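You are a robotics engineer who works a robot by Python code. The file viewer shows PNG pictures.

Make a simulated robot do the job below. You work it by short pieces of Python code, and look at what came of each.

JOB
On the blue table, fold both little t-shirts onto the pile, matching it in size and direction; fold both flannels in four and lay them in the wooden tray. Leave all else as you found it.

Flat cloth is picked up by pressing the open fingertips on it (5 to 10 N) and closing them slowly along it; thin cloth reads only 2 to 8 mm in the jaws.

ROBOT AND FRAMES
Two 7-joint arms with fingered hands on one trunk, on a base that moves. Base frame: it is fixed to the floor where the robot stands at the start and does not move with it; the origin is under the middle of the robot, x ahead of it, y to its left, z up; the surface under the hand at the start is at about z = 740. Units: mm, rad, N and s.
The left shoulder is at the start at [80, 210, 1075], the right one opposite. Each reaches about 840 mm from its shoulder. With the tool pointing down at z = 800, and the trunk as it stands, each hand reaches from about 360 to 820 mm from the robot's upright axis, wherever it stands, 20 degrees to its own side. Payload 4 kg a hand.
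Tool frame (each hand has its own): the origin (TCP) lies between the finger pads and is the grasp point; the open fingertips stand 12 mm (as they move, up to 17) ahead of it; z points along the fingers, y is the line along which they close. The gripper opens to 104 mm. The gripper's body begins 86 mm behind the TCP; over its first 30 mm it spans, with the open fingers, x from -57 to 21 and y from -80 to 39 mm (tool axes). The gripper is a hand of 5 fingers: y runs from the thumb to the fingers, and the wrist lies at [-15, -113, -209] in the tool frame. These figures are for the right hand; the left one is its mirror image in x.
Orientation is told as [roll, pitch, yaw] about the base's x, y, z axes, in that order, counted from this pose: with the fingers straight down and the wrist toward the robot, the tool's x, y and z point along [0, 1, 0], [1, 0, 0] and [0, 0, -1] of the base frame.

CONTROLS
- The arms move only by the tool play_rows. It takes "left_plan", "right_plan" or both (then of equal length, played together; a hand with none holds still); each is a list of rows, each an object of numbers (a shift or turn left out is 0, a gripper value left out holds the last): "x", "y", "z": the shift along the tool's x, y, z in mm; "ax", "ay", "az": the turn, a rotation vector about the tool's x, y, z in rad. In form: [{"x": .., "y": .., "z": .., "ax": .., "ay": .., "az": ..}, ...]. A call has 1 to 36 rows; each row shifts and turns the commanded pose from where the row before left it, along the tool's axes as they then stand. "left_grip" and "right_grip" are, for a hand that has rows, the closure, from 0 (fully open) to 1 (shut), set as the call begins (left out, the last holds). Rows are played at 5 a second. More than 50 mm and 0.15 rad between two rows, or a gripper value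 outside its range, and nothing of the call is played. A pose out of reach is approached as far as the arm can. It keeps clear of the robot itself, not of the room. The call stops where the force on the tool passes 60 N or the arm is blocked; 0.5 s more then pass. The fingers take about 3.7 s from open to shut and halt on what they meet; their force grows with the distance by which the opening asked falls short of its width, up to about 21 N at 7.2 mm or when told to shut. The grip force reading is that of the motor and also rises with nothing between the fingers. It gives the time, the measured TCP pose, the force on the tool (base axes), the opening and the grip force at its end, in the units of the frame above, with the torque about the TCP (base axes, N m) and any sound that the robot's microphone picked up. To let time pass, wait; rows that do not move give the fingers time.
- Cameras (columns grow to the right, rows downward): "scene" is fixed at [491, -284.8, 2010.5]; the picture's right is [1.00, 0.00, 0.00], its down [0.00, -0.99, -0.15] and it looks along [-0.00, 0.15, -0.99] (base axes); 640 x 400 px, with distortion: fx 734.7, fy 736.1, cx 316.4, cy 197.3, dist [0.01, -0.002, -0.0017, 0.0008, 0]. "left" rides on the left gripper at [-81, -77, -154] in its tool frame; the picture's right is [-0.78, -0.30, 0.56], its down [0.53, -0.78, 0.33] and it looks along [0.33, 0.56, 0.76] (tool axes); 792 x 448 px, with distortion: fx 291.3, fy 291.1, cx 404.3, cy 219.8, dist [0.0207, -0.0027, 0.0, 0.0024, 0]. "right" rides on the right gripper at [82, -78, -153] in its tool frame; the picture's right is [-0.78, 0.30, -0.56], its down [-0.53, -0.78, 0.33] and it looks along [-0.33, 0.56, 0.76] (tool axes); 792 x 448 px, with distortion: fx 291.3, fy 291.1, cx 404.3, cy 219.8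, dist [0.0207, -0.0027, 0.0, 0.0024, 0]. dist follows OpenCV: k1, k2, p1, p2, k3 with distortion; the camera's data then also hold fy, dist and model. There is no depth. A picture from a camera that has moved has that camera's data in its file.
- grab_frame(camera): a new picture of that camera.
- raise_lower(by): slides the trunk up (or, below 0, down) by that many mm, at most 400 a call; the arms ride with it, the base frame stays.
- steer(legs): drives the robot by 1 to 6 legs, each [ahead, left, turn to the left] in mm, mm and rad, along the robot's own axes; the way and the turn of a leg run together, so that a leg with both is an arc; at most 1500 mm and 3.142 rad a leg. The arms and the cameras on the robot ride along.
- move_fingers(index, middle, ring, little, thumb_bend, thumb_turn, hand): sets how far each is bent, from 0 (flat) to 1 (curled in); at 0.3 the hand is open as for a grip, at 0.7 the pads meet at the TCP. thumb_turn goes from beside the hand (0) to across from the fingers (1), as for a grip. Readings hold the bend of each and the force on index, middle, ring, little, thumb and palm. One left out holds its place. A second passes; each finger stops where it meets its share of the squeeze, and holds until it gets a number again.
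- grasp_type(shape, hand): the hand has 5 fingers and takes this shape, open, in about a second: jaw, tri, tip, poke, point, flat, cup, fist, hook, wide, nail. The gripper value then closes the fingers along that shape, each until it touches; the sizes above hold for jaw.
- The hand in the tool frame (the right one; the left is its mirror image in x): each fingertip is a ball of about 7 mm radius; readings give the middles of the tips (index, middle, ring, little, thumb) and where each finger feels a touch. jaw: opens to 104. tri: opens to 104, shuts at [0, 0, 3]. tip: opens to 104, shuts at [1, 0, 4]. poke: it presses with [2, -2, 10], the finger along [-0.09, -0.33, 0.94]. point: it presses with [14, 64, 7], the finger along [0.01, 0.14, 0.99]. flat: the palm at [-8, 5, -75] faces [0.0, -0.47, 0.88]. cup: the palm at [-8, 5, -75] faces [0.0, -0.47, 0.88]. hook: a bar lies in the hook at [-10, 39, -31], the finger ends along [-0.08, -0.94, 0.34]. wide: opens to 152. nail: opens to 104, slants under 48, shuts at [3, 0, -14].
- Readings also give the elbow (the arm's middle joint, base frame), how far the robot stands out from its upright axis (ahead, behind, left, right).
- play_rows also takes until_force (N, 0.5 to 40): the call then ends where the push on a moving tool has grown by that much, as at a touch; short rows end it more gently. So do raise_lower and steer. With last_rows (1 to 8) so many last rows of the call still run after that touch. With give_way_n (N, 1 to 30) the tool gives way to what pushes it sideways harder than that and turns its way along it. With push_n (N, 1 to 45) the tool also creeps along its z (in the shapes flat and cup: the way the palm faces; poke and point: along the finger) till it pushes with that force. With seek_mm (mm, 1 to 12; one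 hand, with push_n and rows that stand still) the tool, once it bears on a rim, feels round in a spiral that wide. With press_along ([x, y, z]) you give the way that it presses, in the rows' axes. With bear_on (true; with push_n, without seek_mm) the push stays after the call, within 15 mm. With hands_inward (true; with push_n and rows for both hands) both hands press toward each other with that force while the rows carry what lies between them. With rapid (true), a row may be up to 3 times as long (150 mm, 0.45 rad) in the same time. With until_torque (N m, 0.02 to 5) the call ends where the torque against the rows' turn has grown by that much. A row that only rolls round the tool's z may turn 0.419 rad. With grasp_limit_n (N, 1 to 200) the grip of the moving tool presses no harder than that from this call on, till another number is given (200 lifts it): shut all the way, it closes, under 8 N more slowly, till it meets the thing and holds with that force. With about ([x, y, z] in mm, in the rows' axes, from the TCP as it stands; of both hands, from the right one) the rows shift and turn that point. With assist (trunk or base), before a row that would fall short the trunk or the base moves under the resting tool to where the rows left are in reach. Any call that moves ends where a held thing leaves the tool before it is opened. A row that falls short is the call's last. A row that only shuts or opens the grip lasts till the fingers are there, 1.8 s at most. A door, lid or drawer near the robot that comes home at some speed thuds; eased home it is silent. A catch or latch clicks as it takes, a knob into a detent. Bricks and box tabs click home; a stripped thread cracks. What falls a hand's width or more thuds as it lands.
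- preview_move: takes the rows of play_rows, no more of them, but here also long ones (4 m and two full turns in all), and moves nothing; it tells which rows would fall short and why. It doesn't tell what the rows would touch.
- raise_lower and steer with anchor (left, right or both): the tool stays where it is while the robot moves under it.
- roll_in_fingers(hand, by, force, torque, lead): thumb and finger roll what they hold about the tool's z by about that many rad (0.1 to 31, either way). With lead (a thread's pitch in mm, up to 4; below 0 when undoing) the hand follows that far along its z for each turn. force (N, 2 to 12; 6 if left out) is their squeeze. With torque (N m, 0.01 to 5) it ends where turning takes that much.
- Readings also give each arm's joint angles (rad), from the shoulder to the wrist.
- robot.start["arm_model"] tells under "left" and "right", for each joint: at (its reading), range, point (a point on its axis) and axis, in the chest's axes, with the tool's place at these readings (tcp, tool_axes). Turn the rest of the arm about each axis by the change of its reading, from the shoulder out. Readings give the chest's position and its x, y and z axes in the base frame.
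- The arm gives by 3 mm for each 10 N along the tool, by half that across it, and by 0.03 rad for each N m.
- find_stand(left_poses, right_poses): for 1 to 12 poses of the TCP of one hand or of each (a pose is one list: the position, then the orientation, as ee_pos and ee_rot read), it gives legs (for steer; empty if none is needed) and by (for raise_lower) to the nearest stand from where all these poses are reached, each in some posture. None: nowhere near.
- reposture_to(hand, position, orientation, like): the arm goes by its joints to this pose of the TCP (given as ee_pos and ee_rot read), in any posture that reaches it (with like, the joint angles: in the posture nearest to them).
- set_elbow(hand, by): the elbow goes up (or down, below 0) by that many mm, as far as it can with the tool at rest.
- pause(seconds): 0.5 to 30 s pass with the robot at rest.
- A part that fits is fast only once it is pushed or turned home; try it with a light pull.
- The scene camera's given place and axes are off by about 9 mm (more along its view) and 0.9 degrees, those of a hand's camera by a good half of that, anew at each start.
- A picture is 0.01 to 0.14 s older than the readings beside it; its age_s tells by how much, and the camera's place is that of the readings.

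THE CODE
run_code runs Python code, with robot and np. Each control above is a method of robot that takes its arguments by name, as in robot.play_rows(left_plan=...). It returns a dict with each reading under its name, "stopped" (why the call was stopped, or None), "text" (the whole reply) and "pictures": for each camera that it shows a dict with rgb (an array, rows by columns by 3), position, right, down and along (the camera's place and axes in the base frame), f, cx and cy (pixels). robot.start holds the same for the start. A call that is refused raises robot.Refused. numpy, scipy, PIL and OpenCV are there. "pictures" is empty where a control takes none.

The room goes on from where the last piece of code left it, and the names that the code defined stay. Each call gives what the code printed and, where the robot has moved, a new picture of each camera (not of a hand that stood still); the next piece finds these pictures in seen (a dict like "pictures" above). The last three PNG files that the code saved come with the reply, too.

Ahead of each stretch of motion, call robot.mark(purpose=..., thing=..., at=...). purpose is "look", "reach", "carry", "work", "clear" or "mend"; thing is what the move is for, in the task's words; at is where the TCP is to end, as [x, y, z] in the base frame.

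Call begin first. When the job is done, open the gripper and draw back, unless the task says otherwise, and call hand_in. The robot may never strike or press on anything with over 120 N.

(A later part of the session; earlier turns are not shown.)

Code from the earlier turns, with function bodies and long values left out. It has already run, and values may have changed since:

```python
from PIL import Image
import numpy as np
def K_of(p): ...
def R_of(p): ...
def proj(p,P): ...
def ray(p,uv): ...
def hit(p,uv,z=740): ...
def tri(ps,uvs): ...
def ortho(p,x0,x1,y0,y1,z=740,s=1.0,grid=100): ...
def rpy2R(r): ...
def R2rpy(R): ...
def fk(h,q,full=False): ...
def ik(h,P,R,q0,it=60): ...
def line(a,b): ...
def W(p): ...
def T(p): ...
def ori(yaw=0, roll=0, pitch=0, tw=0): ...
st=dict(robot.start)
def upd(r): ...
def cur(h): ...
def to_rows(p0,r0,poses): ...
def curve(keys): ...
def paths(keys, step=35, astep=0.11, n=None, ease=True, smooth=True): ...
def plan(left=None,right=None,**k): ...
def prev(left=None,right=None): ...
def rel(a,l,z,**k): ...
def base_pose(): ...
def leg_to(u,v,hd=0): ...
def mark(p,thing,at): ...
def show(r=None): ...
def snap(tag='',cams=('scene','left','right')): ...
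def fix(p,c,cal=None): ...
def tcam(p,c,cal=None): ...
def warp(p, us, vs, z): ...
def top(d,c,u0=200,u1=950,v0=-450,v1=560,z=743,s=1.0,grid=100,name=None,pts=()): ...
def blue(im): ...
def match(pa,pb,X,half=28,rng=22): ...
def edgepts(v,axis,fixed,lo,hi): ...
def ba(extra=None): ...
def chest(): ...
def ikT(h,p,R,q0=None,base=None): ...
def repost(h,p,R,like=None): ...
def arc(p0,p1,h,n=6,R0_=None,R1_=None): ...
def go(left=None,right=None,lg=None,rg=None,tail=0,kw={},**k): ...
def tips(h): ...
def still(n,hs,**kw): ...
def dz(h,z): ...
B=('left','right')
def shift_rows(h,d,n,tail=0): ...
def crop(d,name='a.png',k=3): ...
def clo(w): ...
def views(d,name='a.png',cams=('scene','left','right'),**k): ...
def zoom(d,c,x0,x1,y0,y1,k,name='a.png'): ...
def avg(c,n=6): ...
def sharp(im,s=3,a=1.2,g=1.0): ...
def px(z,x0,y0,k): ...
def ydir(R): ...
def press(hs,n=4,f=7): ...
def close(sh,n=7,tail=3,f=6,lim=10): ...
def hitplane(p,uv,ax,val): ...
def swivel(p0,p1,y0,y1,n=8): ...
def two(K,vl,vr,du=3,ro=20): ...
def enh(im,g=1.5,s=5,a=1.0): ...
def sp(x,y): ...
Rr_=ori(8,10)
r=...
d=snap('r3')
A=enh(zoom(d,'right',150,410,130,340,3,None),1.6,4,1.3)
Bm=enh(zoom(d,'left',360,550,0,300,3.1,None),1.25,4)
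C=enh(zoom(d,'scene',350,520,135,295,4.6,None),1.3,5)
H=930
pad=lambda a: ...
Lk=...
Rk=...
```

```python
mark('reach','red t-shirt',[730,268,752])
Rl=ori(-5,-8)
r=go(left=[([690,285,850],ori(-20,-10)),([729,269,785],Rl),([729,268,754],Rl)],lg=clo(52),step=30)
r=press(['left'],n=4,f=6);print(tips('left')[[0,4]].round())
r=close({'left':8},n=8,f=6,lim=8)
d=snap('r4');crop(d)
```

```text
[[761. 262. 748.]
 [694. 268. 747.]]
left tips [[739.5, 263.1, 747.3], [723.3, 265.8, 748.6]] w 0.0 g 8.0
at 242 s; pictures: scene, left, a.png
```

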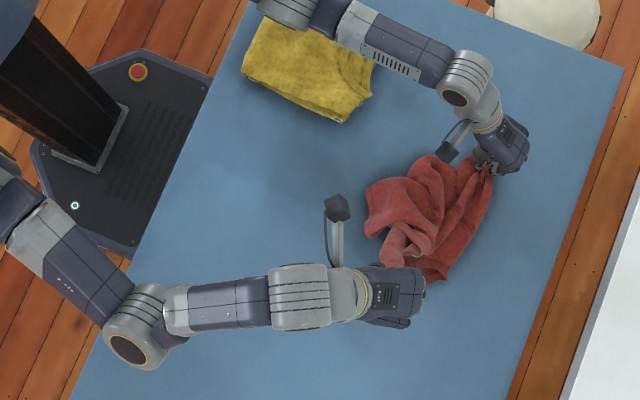

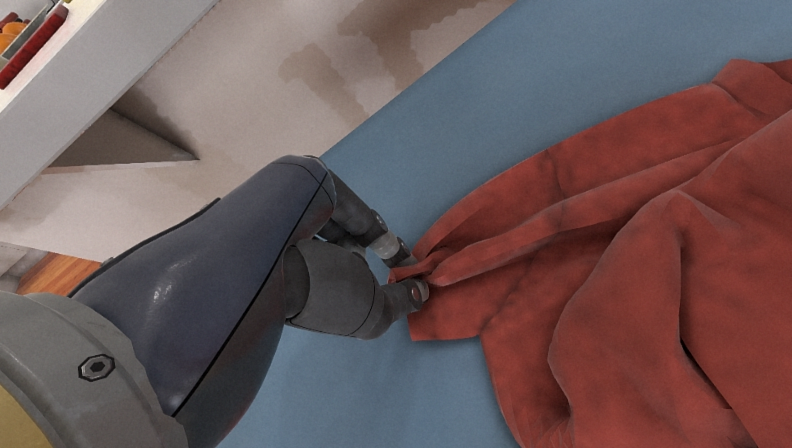

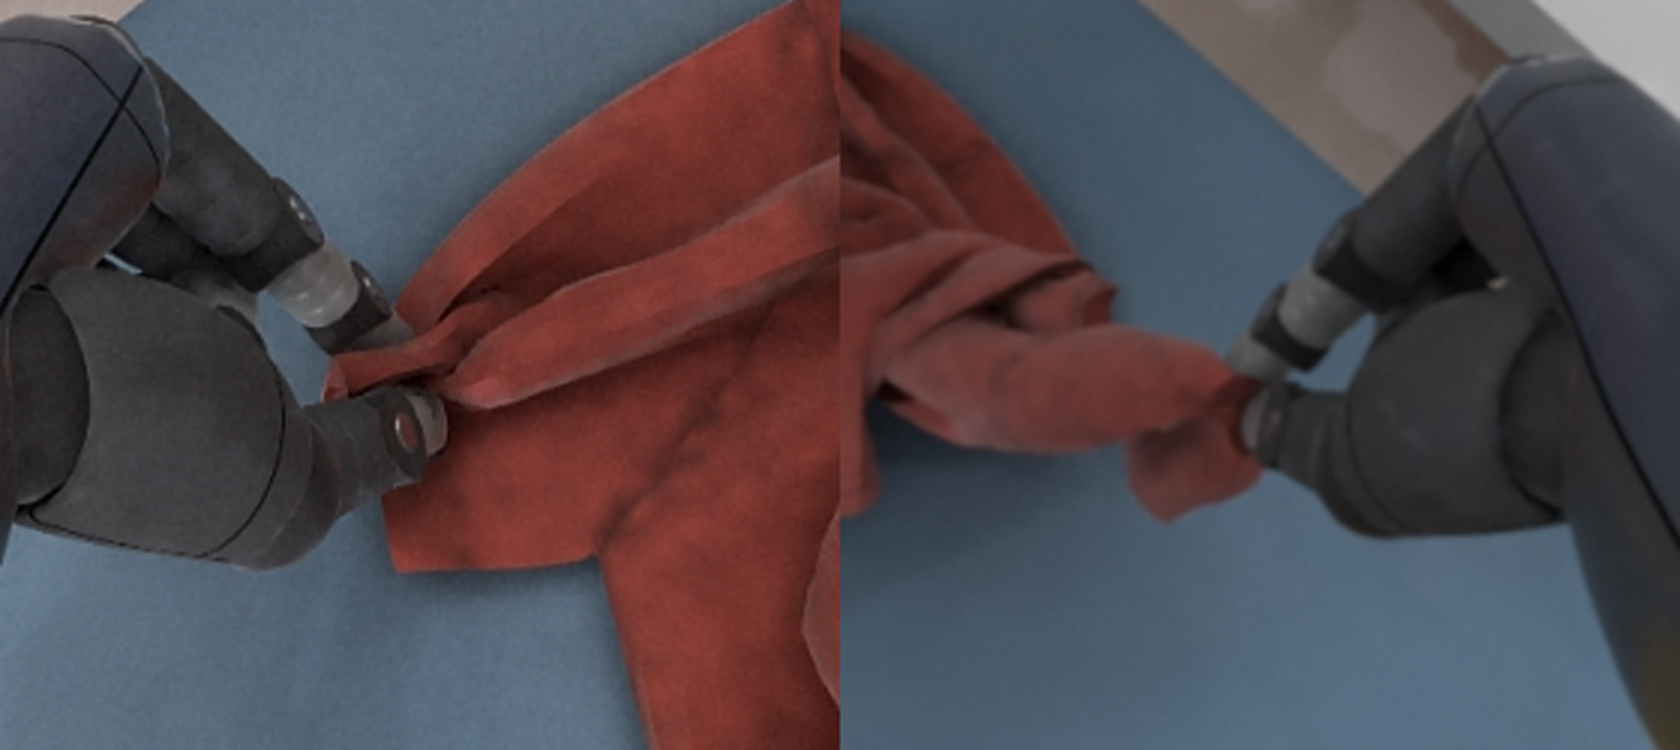

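```python
mark('work','red t-shirt',[600,-205,1240])
r=go(left=[([725,262,830],Rl),([660,245,1020],ori(-8,-12,10)),([600,240,1240],ori(-10,-20,25))],right=[([630,-10,1020],ori(15,10)),([615,-130,1120],ori(12,15,12)),([600,-205,1240],ori(10,20,25))],step=24);show(r);print(st['right_fingertips'],st['left_fingertips'])
d=snap('r5')
```

```text
left [ 600.7  239.7 1237.8] rpy [-20.  -24.9 -10. ] F [-1.3  0.  -0.3] w 0.0 g 8.2 ff [0.0, 0.0, 0.0, 0.0, 0.0, 0.1] elb [ 366.  382. 1072.]
right [ 601.4 -204.6 1240. ] rpy [ 20.3 -25.   10.2] F [-0.5 -2.3  2.2] w 0.0 g 4.5 ff [0.0, 0.1, 0.1, 0.0, 0.0, 0.0] elb [ 310. -278. 1095.]
base [ -6.8 112.9   0.2] chest z 1074.6 t 247.8
[[1.5, 3.3, 3.7], [-9.6, -3.1, -55.0], [-25.7, -4.4, -63.7], [-36.3, -5.8, -68.7], [-6.9, -6.9, 3.2]] [[-2.4, 4.5, 4.1], [9.0, -3.1, -59.0], [25.0, -4.1, -66.5], [37.0, -5.2, -70.9], [-0.6, -12.1, 2.2]]
at 248 s; pictures: scene, right, left
```

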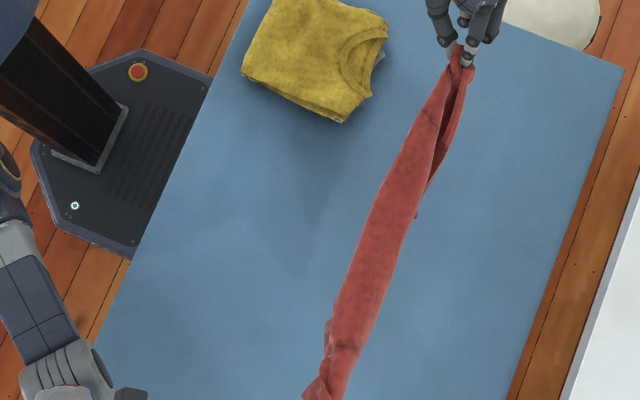

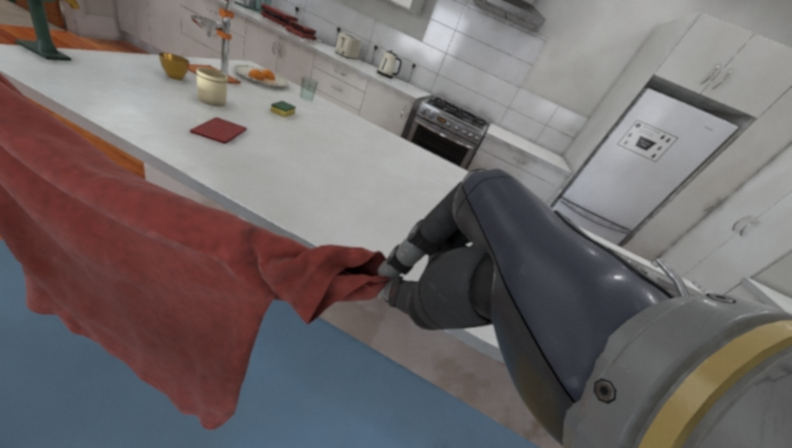

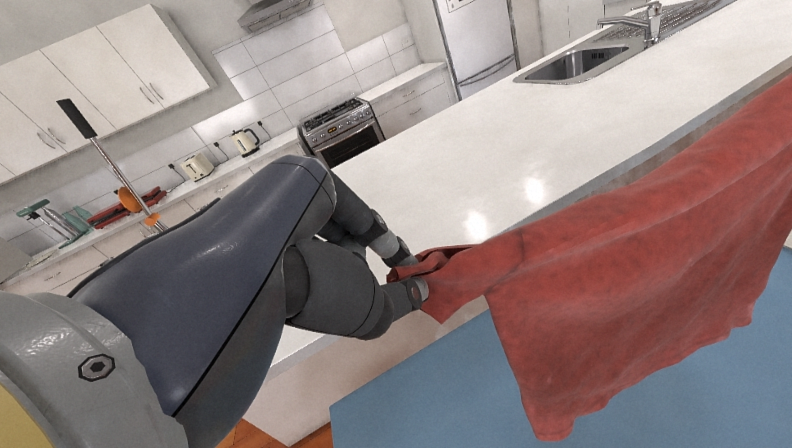

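```python
Lc=tcam(d['left'],'left');Rc=tcam(d['right'],'right')
for a,b in[((545,438),(32,308)),((748,322),(210,428))]:
    X,e=tri([Lc,Rc],[np.array(a,float),np.array(b,float)]);print(X.round(),np.round(e,1))
Image.fromarray(np.hstack([sharp(zoom(d,'left',380,792,60,448,2.2,None),4),sharp(zoom(d,'right',0,420,60,448,2.2,None),4,1.2,1.4)])).save('a.png')
mark('carry','red t-shirt',[345,-300,753])
r=upd(robot.steer(legs=[leg_to(-25,-85)]));show(r)
LAY=[(640,1210,25),(735,1150,22),(700,1070,18),(560,930,10),(420,800,4),(360,765,0)]
K=dict(left=[([u,-85+222,z],ori(-10,-12,p)) for u,z,p in LAY],right=[([u,-85-222,z],ori(10,12,p)) for u,z,p in LAY])
print(prev(**K))
```

```text
[590. 186. 920.] [1.9 2. ]
[580. -95. 928.] [0.4 0.4]
left [ 582.8   40.2 1238. ] rpy [-20.  -24.9 -10.3] F [0.5 0.  0.9] w 0.0 g 8.1 ff [0.1, 0.1, 0.0, 0.1, 0.0, 0.0] elb [ 350.  185. 1073.]
right [ 581.2 -403.8 1239.4] rpy [ 20.2 -24.9  10. ] F [-0.4 -2.2 -0.5] w 0.0 g 4.4 ff [0.0, 0.0, 0.0, 0.0, 0.0, 0.1] elb [ 290. -475. 1096.]
base [-24.4 -80.8  -0.1] chest z 1074.6 t 250.3
every row is in reach
left fingertips at the last pose, as now bent (base frame): [[387.0, -12.0, 761.0], [394.0, 12.0, 821.0], [402.0, 27.0, 824.0], [408.0, 38.0, 827.0], [374.0, -3.0, 762.0]]
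right fingertips at the last pose, as now bent (base frame): [[223.0, -418.0, 762.0], [211.0, -439.0, 818.0], [206.0, -455.0, 823.0], [202.0, -468.0, 825.0], [211.0, -424.0, 761.0]]
at 251 s; pictures: scene, right, left, a.png
```

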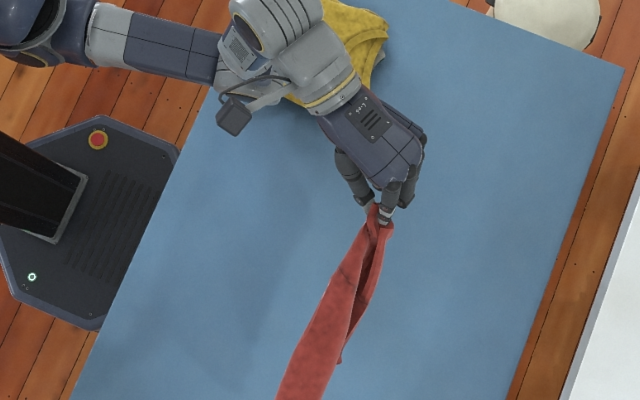

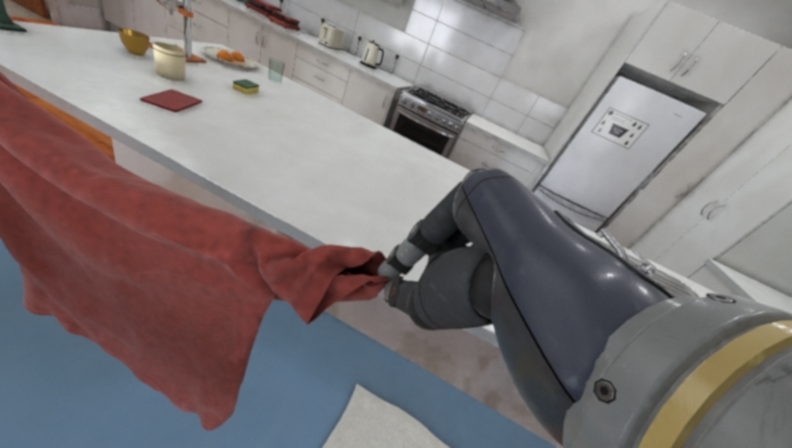

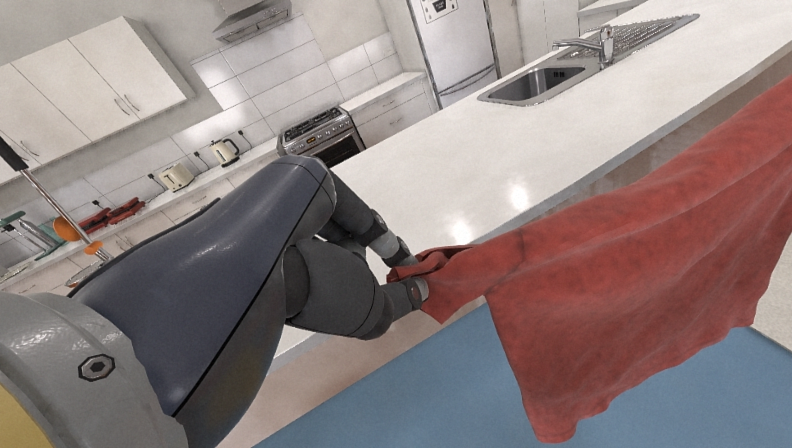

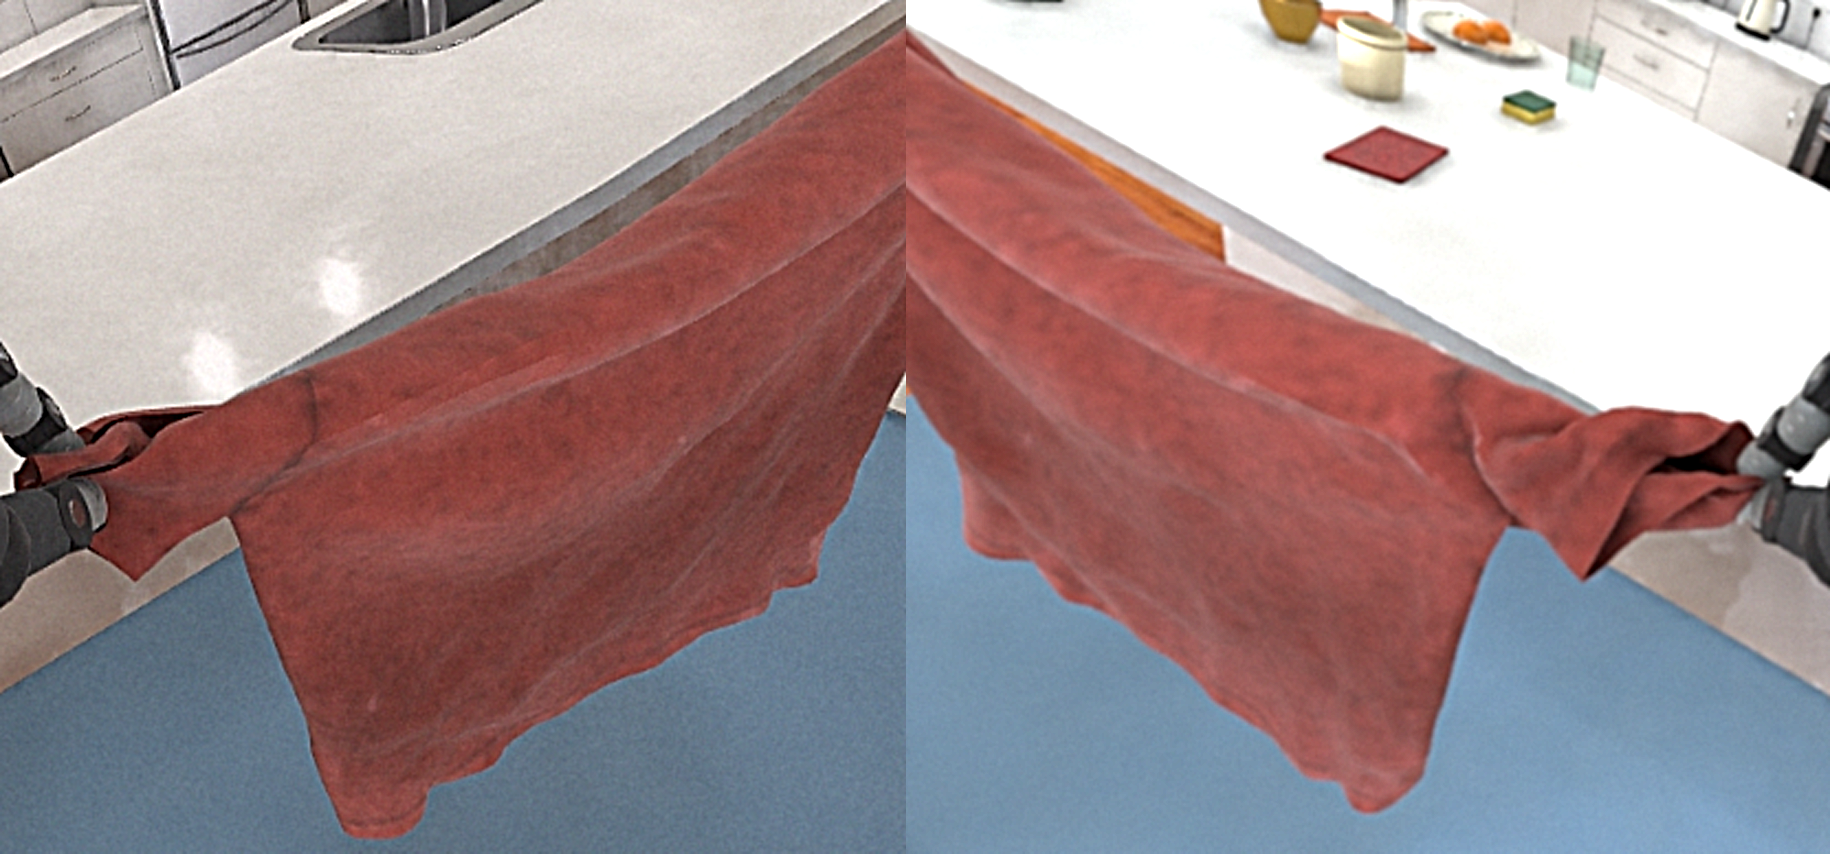

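```python
LAY=[(660,1190,24),(722,1095,20),(698,1035,17),(560,910,10),(430,795,4),(372,762,0)]
K=dict(left=[([u,v,z],ori(-10,-12,p)) for (u,z,p),v in zip(LAY,(85,109,109,109,109,109))],right=[([u,v,z],ori(10,12,p)) for (u,z,p),v in zip(LAY,(-359,-335,-335,-335,-335,-335))])
r=go(**K,step=28);show(r)
d=snap('r6');views(d,z=746,u0=250,u1=760,v0=-400,v1=170,s=1.1,grid=50)
```

```text
left [371.7 110.4 762.1] rpy [-12.2   0.2  -9.8] F [ 0.3 -0.1  1.3] w 0.0 g 7.7 ff [0.0, 0.0, 0.1, 0.1, 0.1, 0.0] elb [ 44. 129. 774.]
right [ 372.3 -335.   762.9] rpy [11.9  0.   9.8] F [-0.4 -0.8  0.9] w 0.0 g 3.5 ff [0.0, 0.0, 0.0, 0.1, 0.1, 0.0] elb [  57. -316.  775.]
base [-24.4 -80.8  -0.1] chest z 1074.3 t 258.5
at 259 s; pictures: scene, right, left, a.png
```

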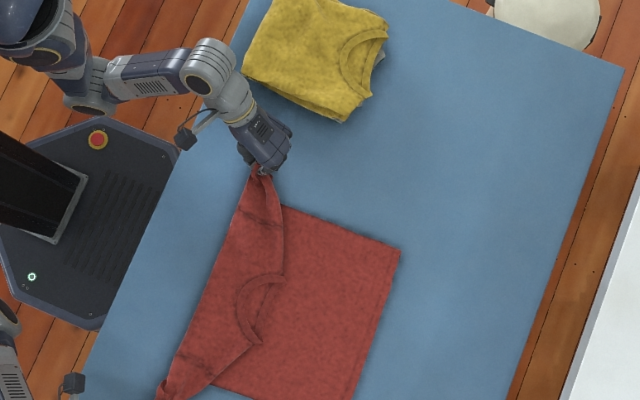

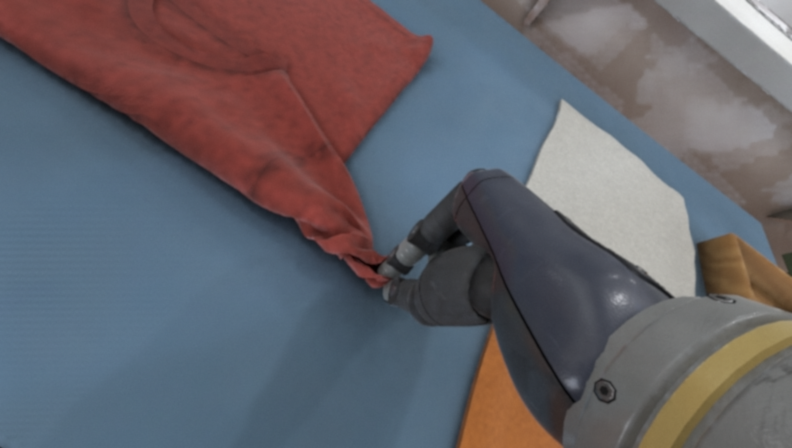

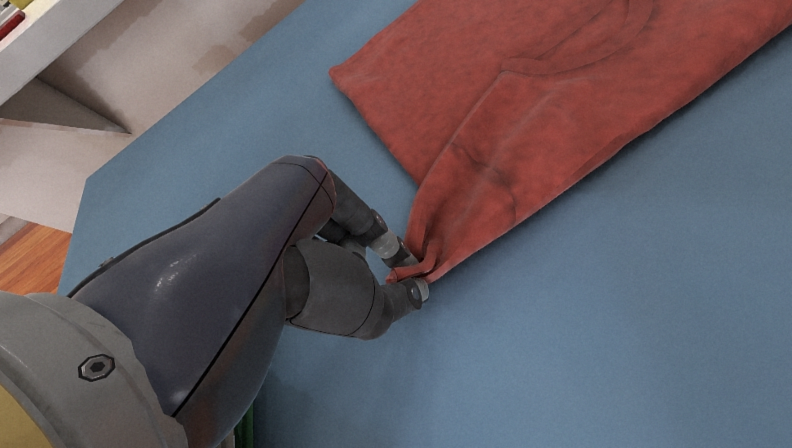

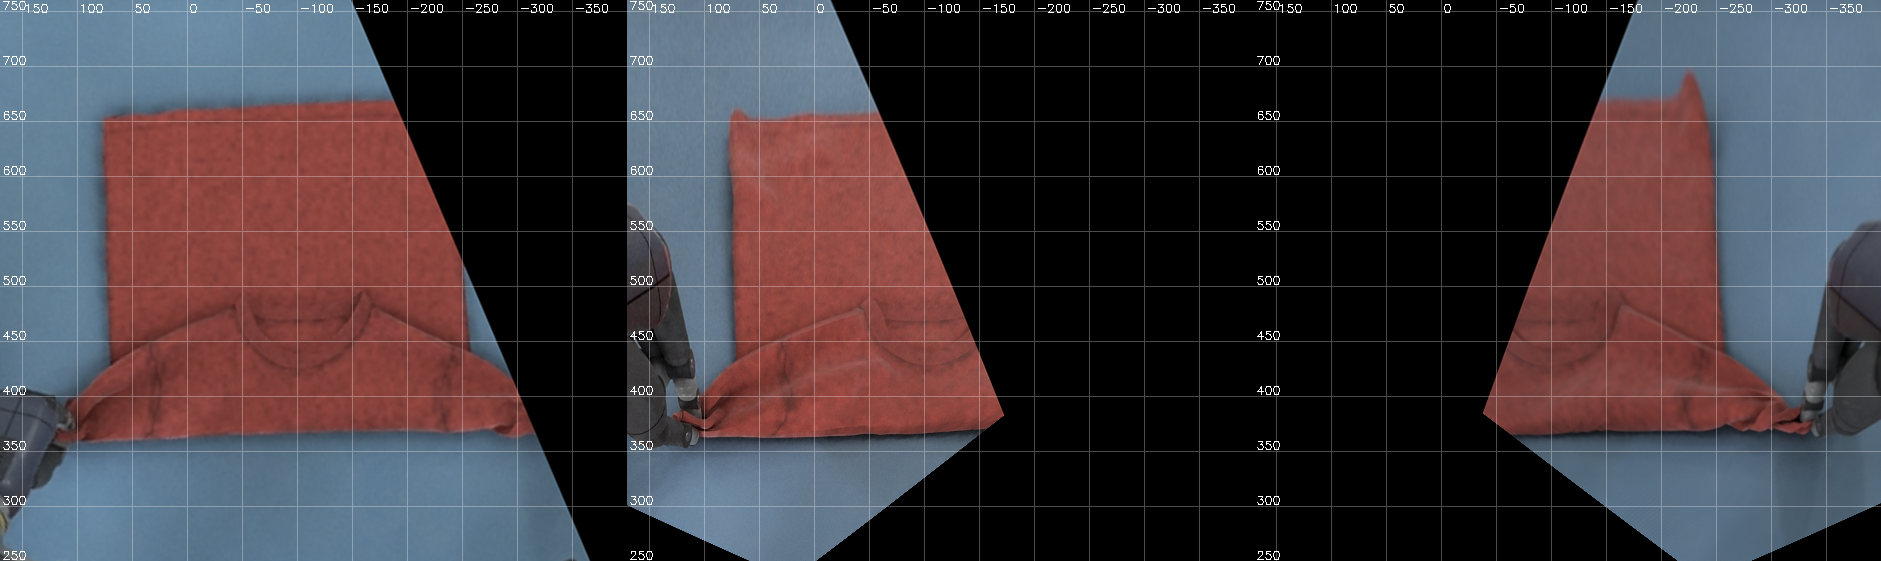

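```python
mark('clear','red t-shirt',[640,-228,790])
r=still(5,B,left_grip=clo(36),right_grip=clo(36))
r=go(left=[([378,118,800],ori(-8,-10)),([520,90,830],ori(-3,-5))],right=[([378,-343,800],ori(8,10)),([520,-280,830],ori(5,5))],lg=clo(54),rg=clo(54))
mark('reach','red t-shirt',[640,-228,790])
r=go(left=[([612,62,790],ori(0,-5))],right=[([625,-228,790],ori(3,5))]);show(r)
d=snap('r7');views(d,z=744,u0=520,u1=740,v0=-320,v1=130,s=1.4,grid=20,cams=('left','right'))
for u0,p in((330,15),(330,30),(350,20),(350,35)):
    P_=[(600,850,5),(480,1000,p*.7),(u0,1090,p),(480,980,p*.7),(680,765,0)]
    print(u0,p,prev(left=[([u,58,z],ori(0,-5,q)) for u,z,q in P_],right=[([u,-228,z],ori(0,5,q)) for u,z,q in P_]).split('left fingertips')[0])
```

```text
left [612.6  61.5 790.3] rpy [-4.9 -0.1 -0. ] F [-0.5  0.1  1.1] w 52.5 g 0.1 ff [0.0, 0.1, 0.0, 0.0, 0.1, 0.0] elb [246. 168. 847.]
right [ 625.2 -228.6  790.1] rpy [4.8 0.  3. ] F [ 0.5 -1.   2.5] w 53.3 g 0.0 ff [0.0, 0.0, 0.0, 0.0, 0.1, 0.0] elb [ 259. -371.  871.]
base [-24.4 -80.8  -0.1] chest z 1075.3 t 264.1
330 15 right hand would fall short: row 3 (row 3: the arm would meet the robot's body; short by 7.0 mm and 0.0 rad; another posture of the arm reaches the last pose; with assist the robot looks for a place from which the rows are in reach)

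330 30 left hand would fall short: row 3 (row 3: the arm would meet the robot's body; short by 11.0 mm and 0.017 rad; another posture of the arm reaches the last pose; with assist the robot looks for a place from which the rows are in reach)
right hand would fall short: row 3 (row 3: the arm would meet the robot's body; short by 8.0 mm and 0.0 rad; another posture of the arm reaches the last pose; with assist the robot looks for a place from which the rows are in reach)

350 20 every row is in reach

350 35 every row is in reach
at 264 s; pictures: scene, right, left, a.png
```

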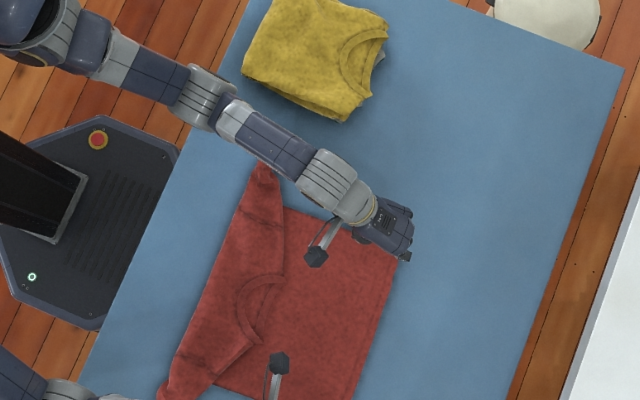

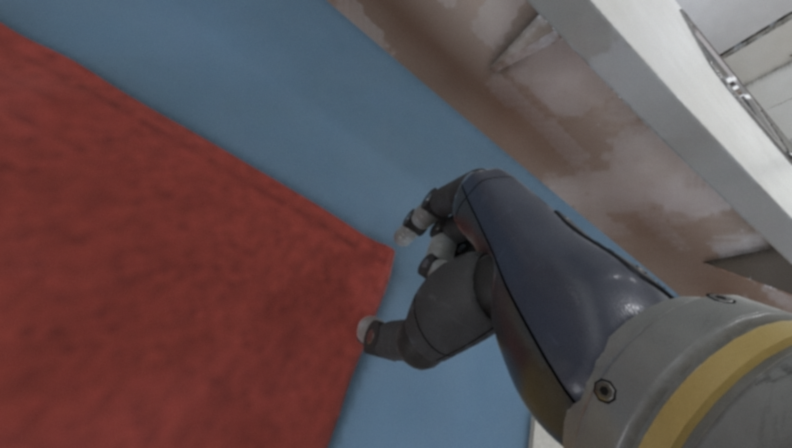

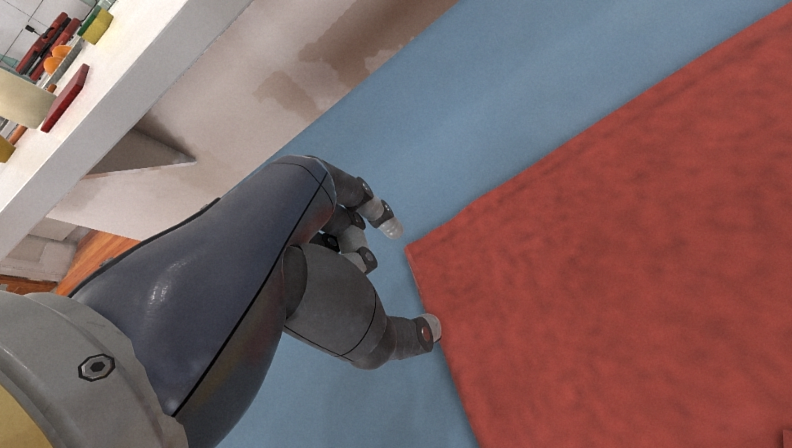

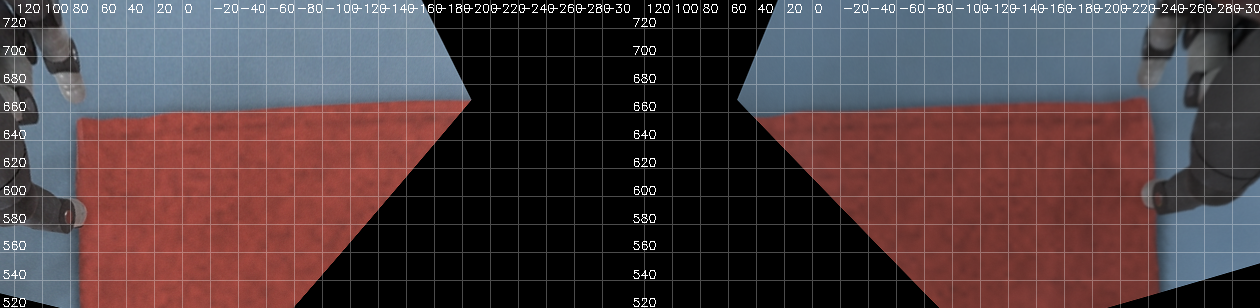

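```python
Rl=ori(0,-5);Rr_=ori(2,5)
r=go(left=[([616,60,766],Rl),([616,60,753.5],Rl)],right=[([629,-225,766],Rr_),([629,-225,754.5],Rr_)],step=20)
r=press(B,n=4,f=6)
r=close({'left':-12,'right':-12},n=8,f=6,lim=8)
print(st['right_fingertips'],st['left_fingertips'])
d=snap('r8');crop(d)
```

```text
left tips [[607.6, 56.7, 748.8], [591.0, 59.6, 748.2]] w 0.0 g 4.7
right tips [[619.1, -223.2, 750.0], [602.5, -225.7, 750.9]] w 0.0 g 8.3
[[2.0, 2.3, 3.9], [-9.1, -4.5, -49.9], [-24.6, -6.9, -58.2], [-35.5, -7.7, -65.5], [0.1, -14.4, 2.8]] [[-2.6, 3.1, 4.2], [9.0, -3.0, -47.5], [25.0, -6.8, -54.9], [36.5, -8.9, -60.9], [0.3, -13.5, 4.5]]
at 270 s; pictures: scene, right, left, a.png
```

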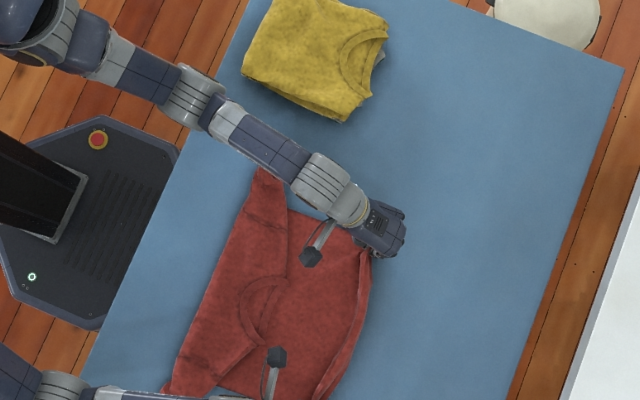

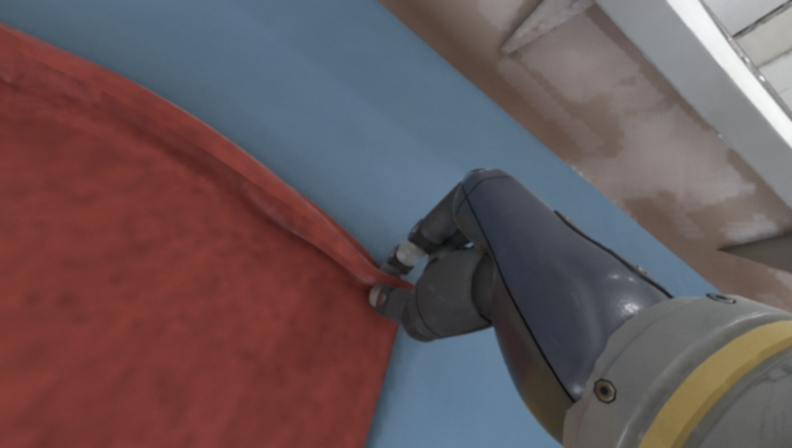

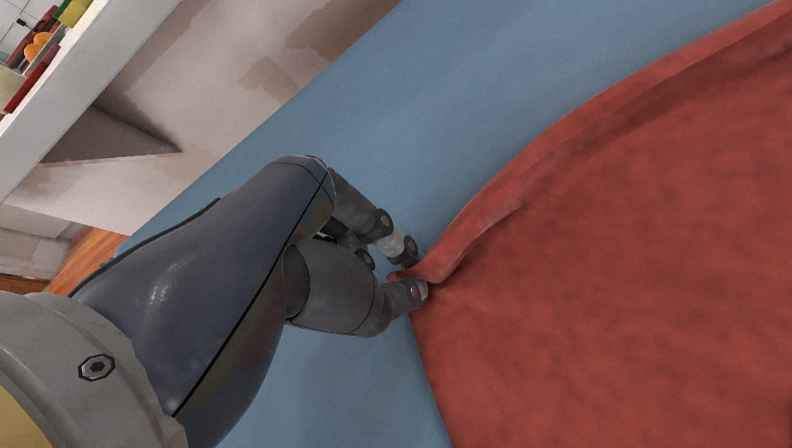

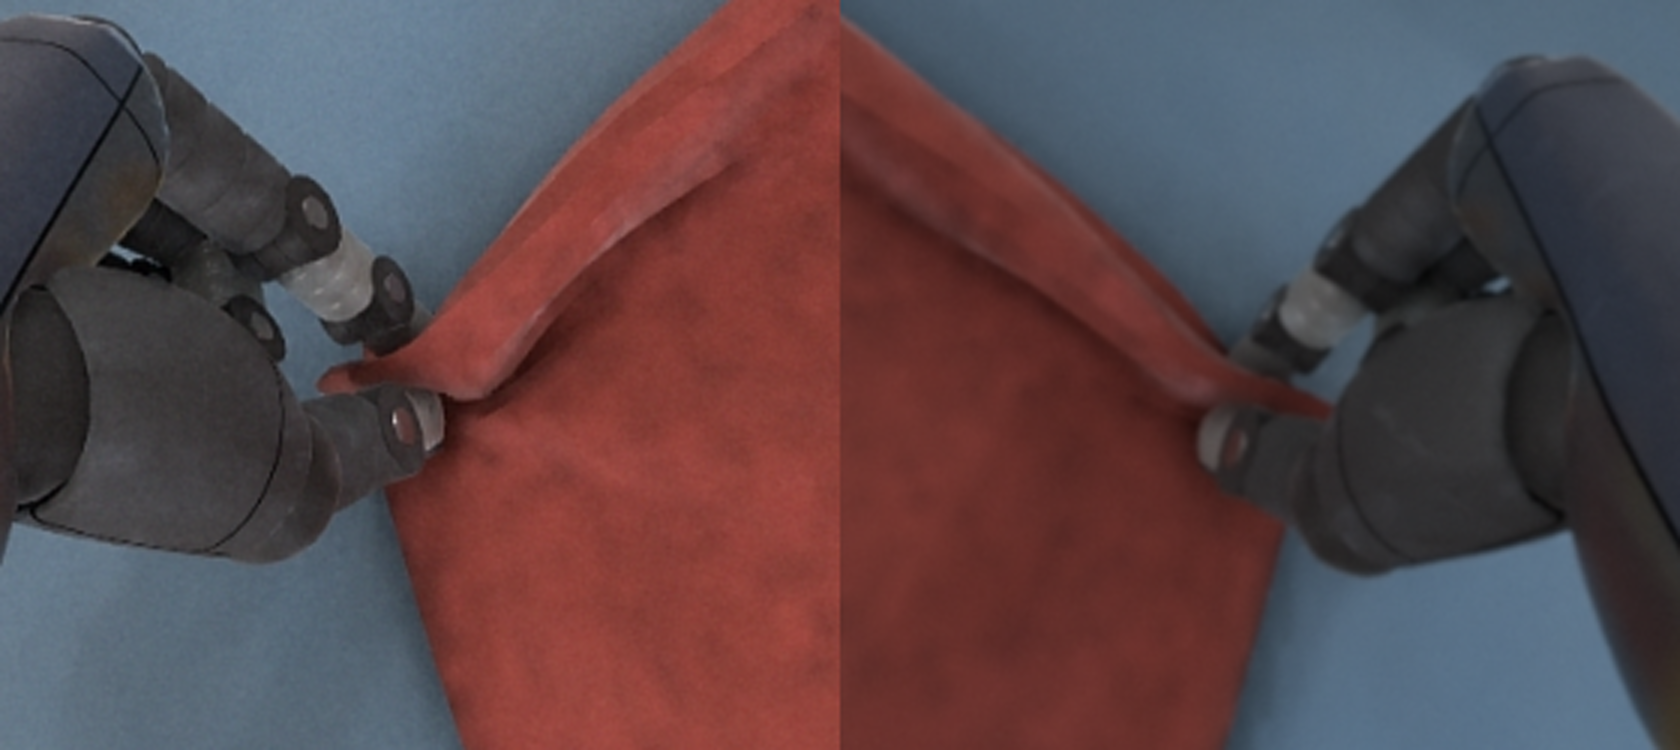

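```python
mark('work','red t-shirt',[350,-228,1110])
P_=[(570,820,2),(460,930,10),(365,1020,20),(350,1110,24)]
r=go(left=[([u,60,z],ori(0,-5,q)) for u,z,q in P_],right=[([u+du,-227,z],ori(0,5,q)) for (u,z,q),du in zip(P_,(10,5,0,0))],step=28);show(r)
d=snap('r9')
```

```text
left [ 351.2   60.1 1107.5] rpy [ -5.2 -23.5   0.4] F [ 0.1 -0.1  1. ] w 0.0 g 8.0 ff [0.0, 0.1, 0.0, 0.0, 0.0, 0.0] elb [ 258.  345. 1121.]
right [ 349.9 -225.7 1108.3] rpy [  4.9 -24.   -0.2] F [-0.3 -4.4  0.4] w 0.0 g 7.7 ff [0.0, 0.1, 0.0, 0.0, 0.0, 0.0] elb [ 252. -512. 1120.]
base [-24.4 -80.8  -0.1] chest z 1075.3 t 274.6
at 276 s; pictures: scene, right, left
```

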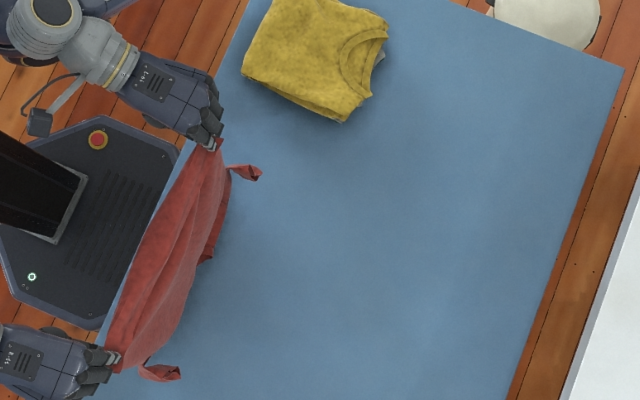

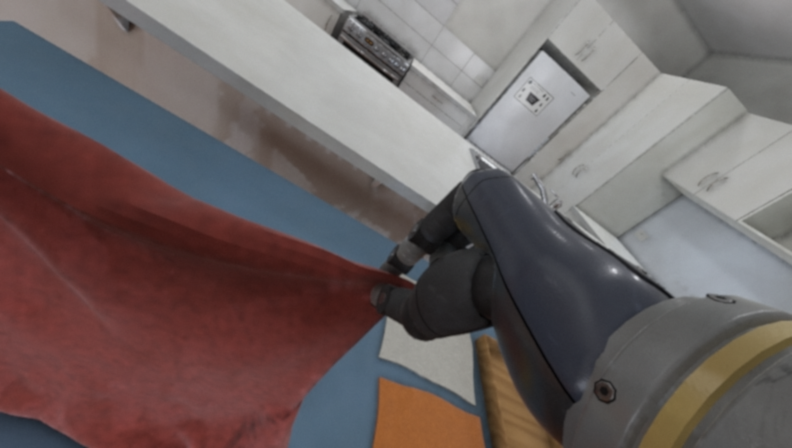

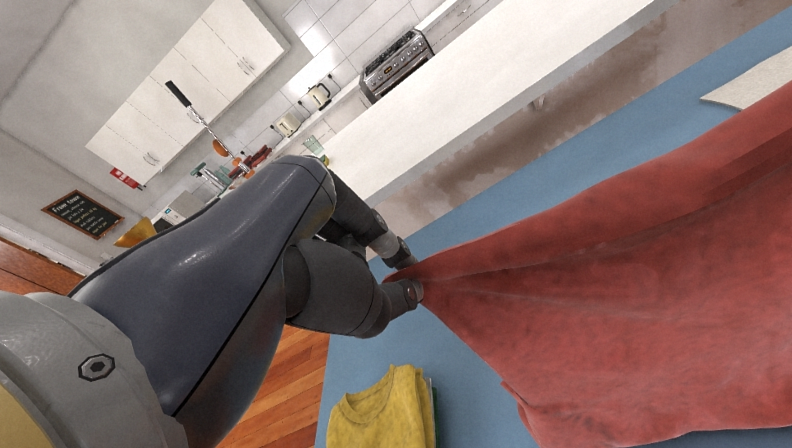

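```python
d['scene']=avg('scene',6)
A=enh(top(d,'scene',z=770,u0=220,u1=460,v0=-320,v1=170,s=3,grid=50),1.3,6)
Image.fromarray(A).save('a.png')
Image.fromarray(np.hstack([sharp(zoom(d,'left',440,792,260,448,2.6,None),4,1.2,1.3),sharp(zoom(d,'right',0,400,260,448,2.6,None),4,1.2,1.7)])).save('b.png')
```

```text
at 280 s; pictures: a.png, b.png
```

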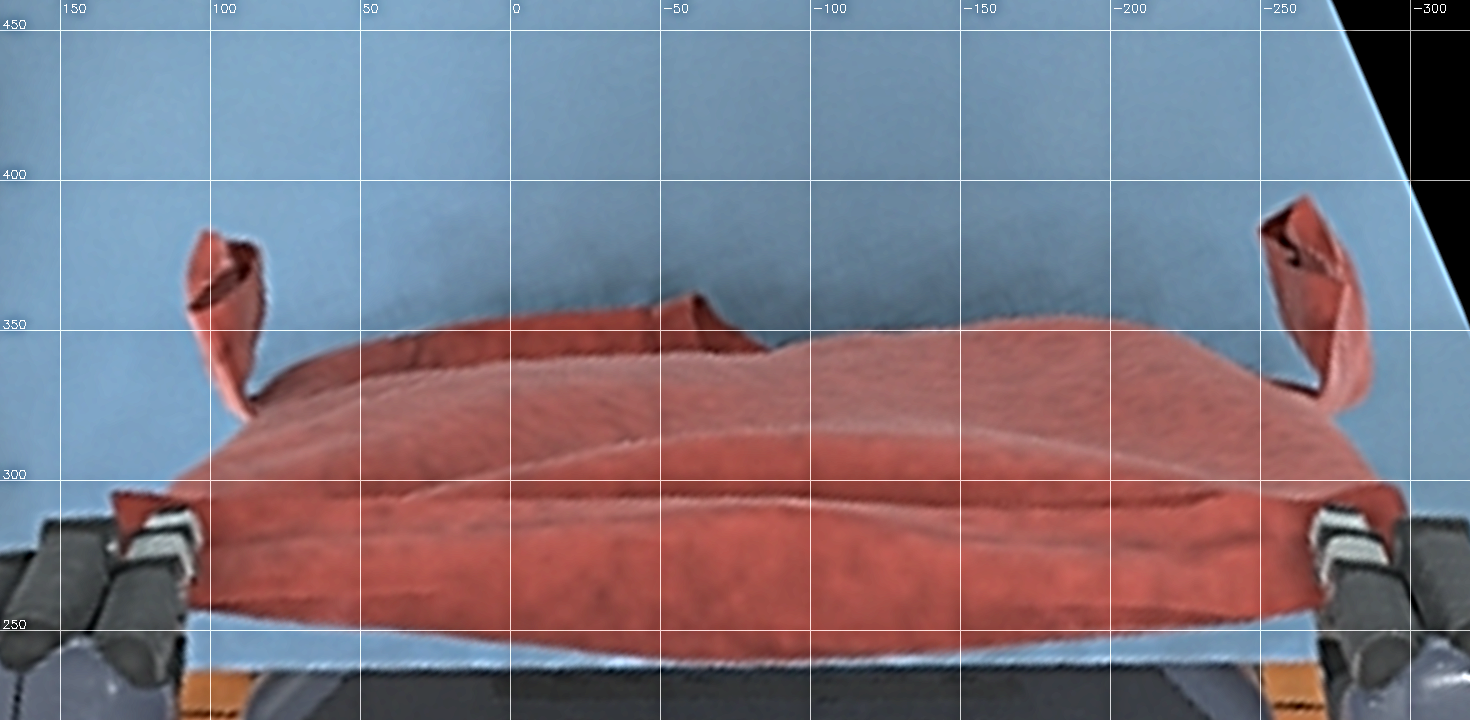

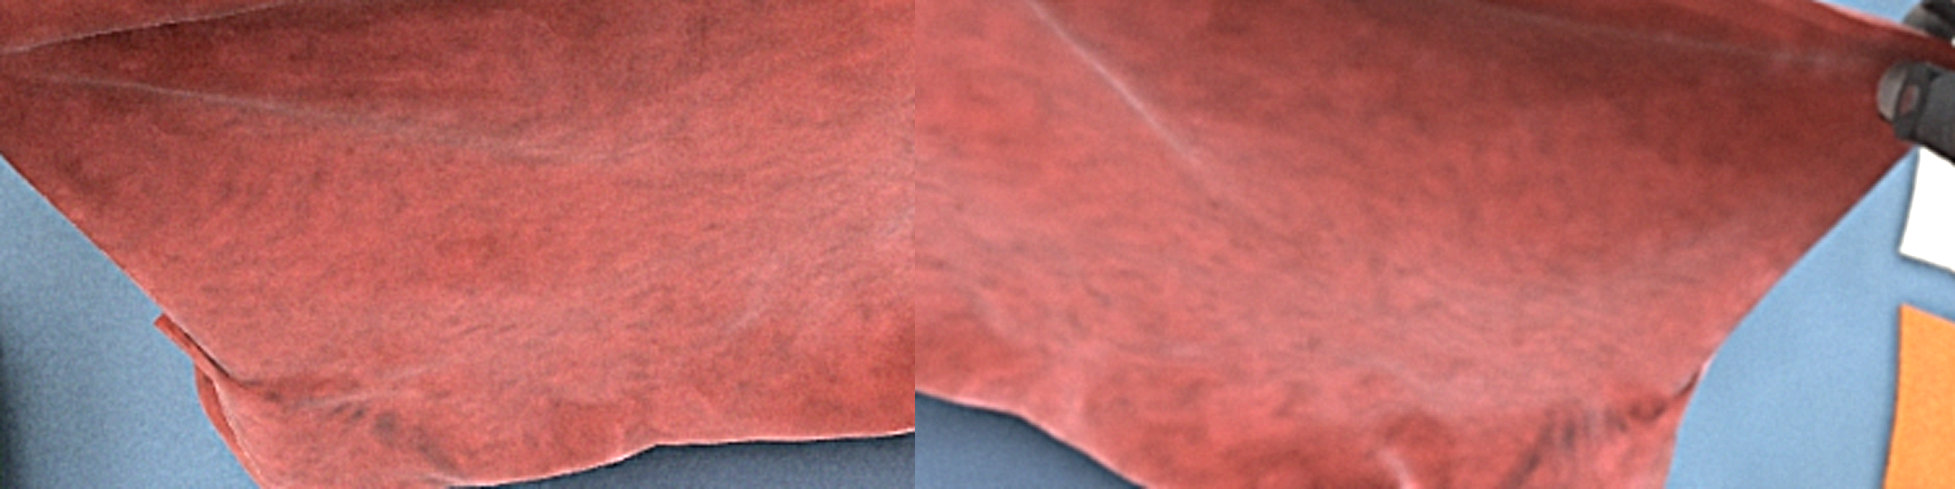

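```python
def hem2(P_,vl=58,vr=-229): return dict(left=[([u,vl,z],ori(0,-5,q)) for u,z,q in P_],right=[([u,vr,z],ori(0,5,q)) for u,z,q in P_])
mark('work','red t-shirt',[670,-229,756])
r=go(**hem2([(352,1145,28)]),step=20)
r=upd(robot.steer(legs=[leg_to(-115,-85)]));show(r)
P_=[(290,1120,25),(345,1080,20),(440,990,13),(560,870,6),(650,780,0),(672,757,0)]
print(prev(**hem2(P_)).split('left fingertips')[0])
r=go(**hem2(P_[:3]),step=30);show(r)
d=snap('r10')
```

```text
!! left hand out of reach, approached as far as the arm can: row 1 (row 1: the arm would meet the robot's body; short by 5.0 mm and 0.017 rad)
left [ 260.    55.9 1109. ] rpy [ -5.  -23.7   0.3] F [0.8 0.2 0.3] w 0.0 g 8.1 ff [0.0, 0.0, 0.0, 0.0, 0.0, 0.0] elb [ 167.  341. 1122.]
right [ 259.3 -230.6 1113.9] rpy [  4.8 -24.7  -0.1] F [-0.8 -3.4  1.6] w 0.0 g 8.2 ff [0.0, 0.1, 0.1, 0.0, 0.0, 0.0] elb [ 165. -513. 1120.]
base [-111.3  -82.3   -0.4] chest z 1075.6 t 282.3
left hand would fall short: row 6 (row 6: joint 4 at its end (1 is at the shoulder); short by 7.0 mm and 0.0 rad; the last pose is in reach with the trunk moved by -50.0 mm; with assist the robot looks for a place from which the rows are in reach)
right hand would fall short: row 6 (row 6: joint 4 at its end (1 is at the shoulder); short by 8.0 mm and 0.0 rad; the last pose is in reach with the trunk moved by -50.0 mm; with assist the robot looks for a place from which the rows are in reach)

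left [439.7  57.7 990. ] rpy [ -5.  -13.2  -0.2] F [-0.4 -0.2  1. ] w 0.0 g 8.0 ff [0.0, 0.0, 0.0, 0.0, 0.1, 0.0] elb [ 167.  344. 1048.]
right [ 439.6 -229.3  990.1] rpy [  4.8 -13.1   0.1] F [-0.9 -1.8 -0.1] w 0.0 g 8.0 ff [0.0, 0.0, 0.0, 0.1, 0.0, 0.0] elb [ 166. -513. 1046.]
base [-111.3  -82.3   -0.4] chest z 1075.7 t 285.4
at 286 s; pictures: scene, right, left
```

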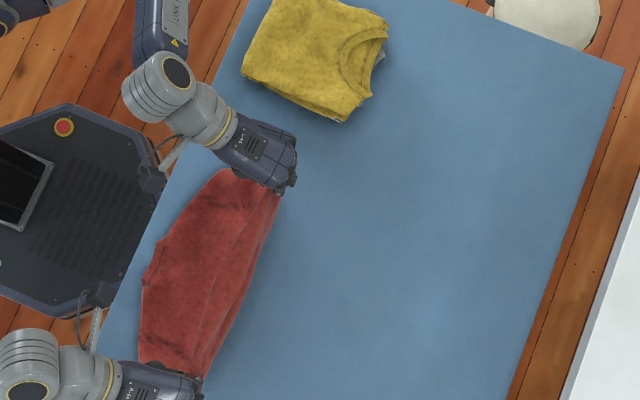

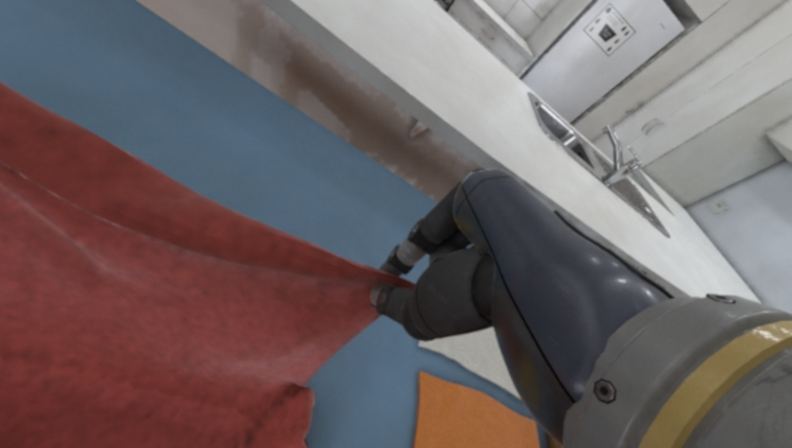

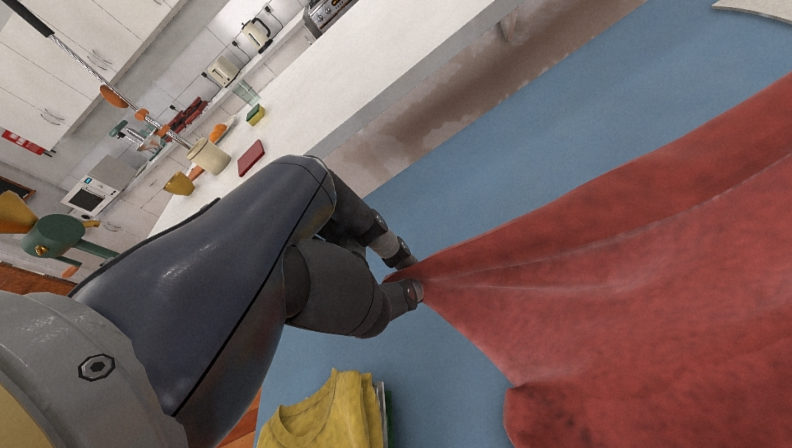

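```python
r=go(**hem2([(555,870,6),(640,782,2),(657,756,0)]),step=28);show(r)
d=snap('r11');views(d,z=744,u0=220,u1=760,v0=-400,v1=200,s=1.5,grid=50,cams=('scene',))
```

```text
left [656.8  58.8 756.5] rpy [-5.3  0.   0.1] F [0.5 0.  1.5] w 0.0 g 7.8 ff [0.0, 0.0, 0.0, 0.1, 0.0, 0.1] elb [249. 167. 996.]
right [ 656.6 -229.3  756. ] rpy [ 5.2 -0.1  0.1] F [ 0.3 -0.4  0.1] w 0.0 g 7.9 ff [0.0, 0.0, 0.0, 0.1, 0.1, 0.1] elb [ 248. -335.  995.]
base [-111.3  -82.3   -0.4] chest z 1075.2 t 290.1
at 290 s; pictures: scene, right, left, a.png
```

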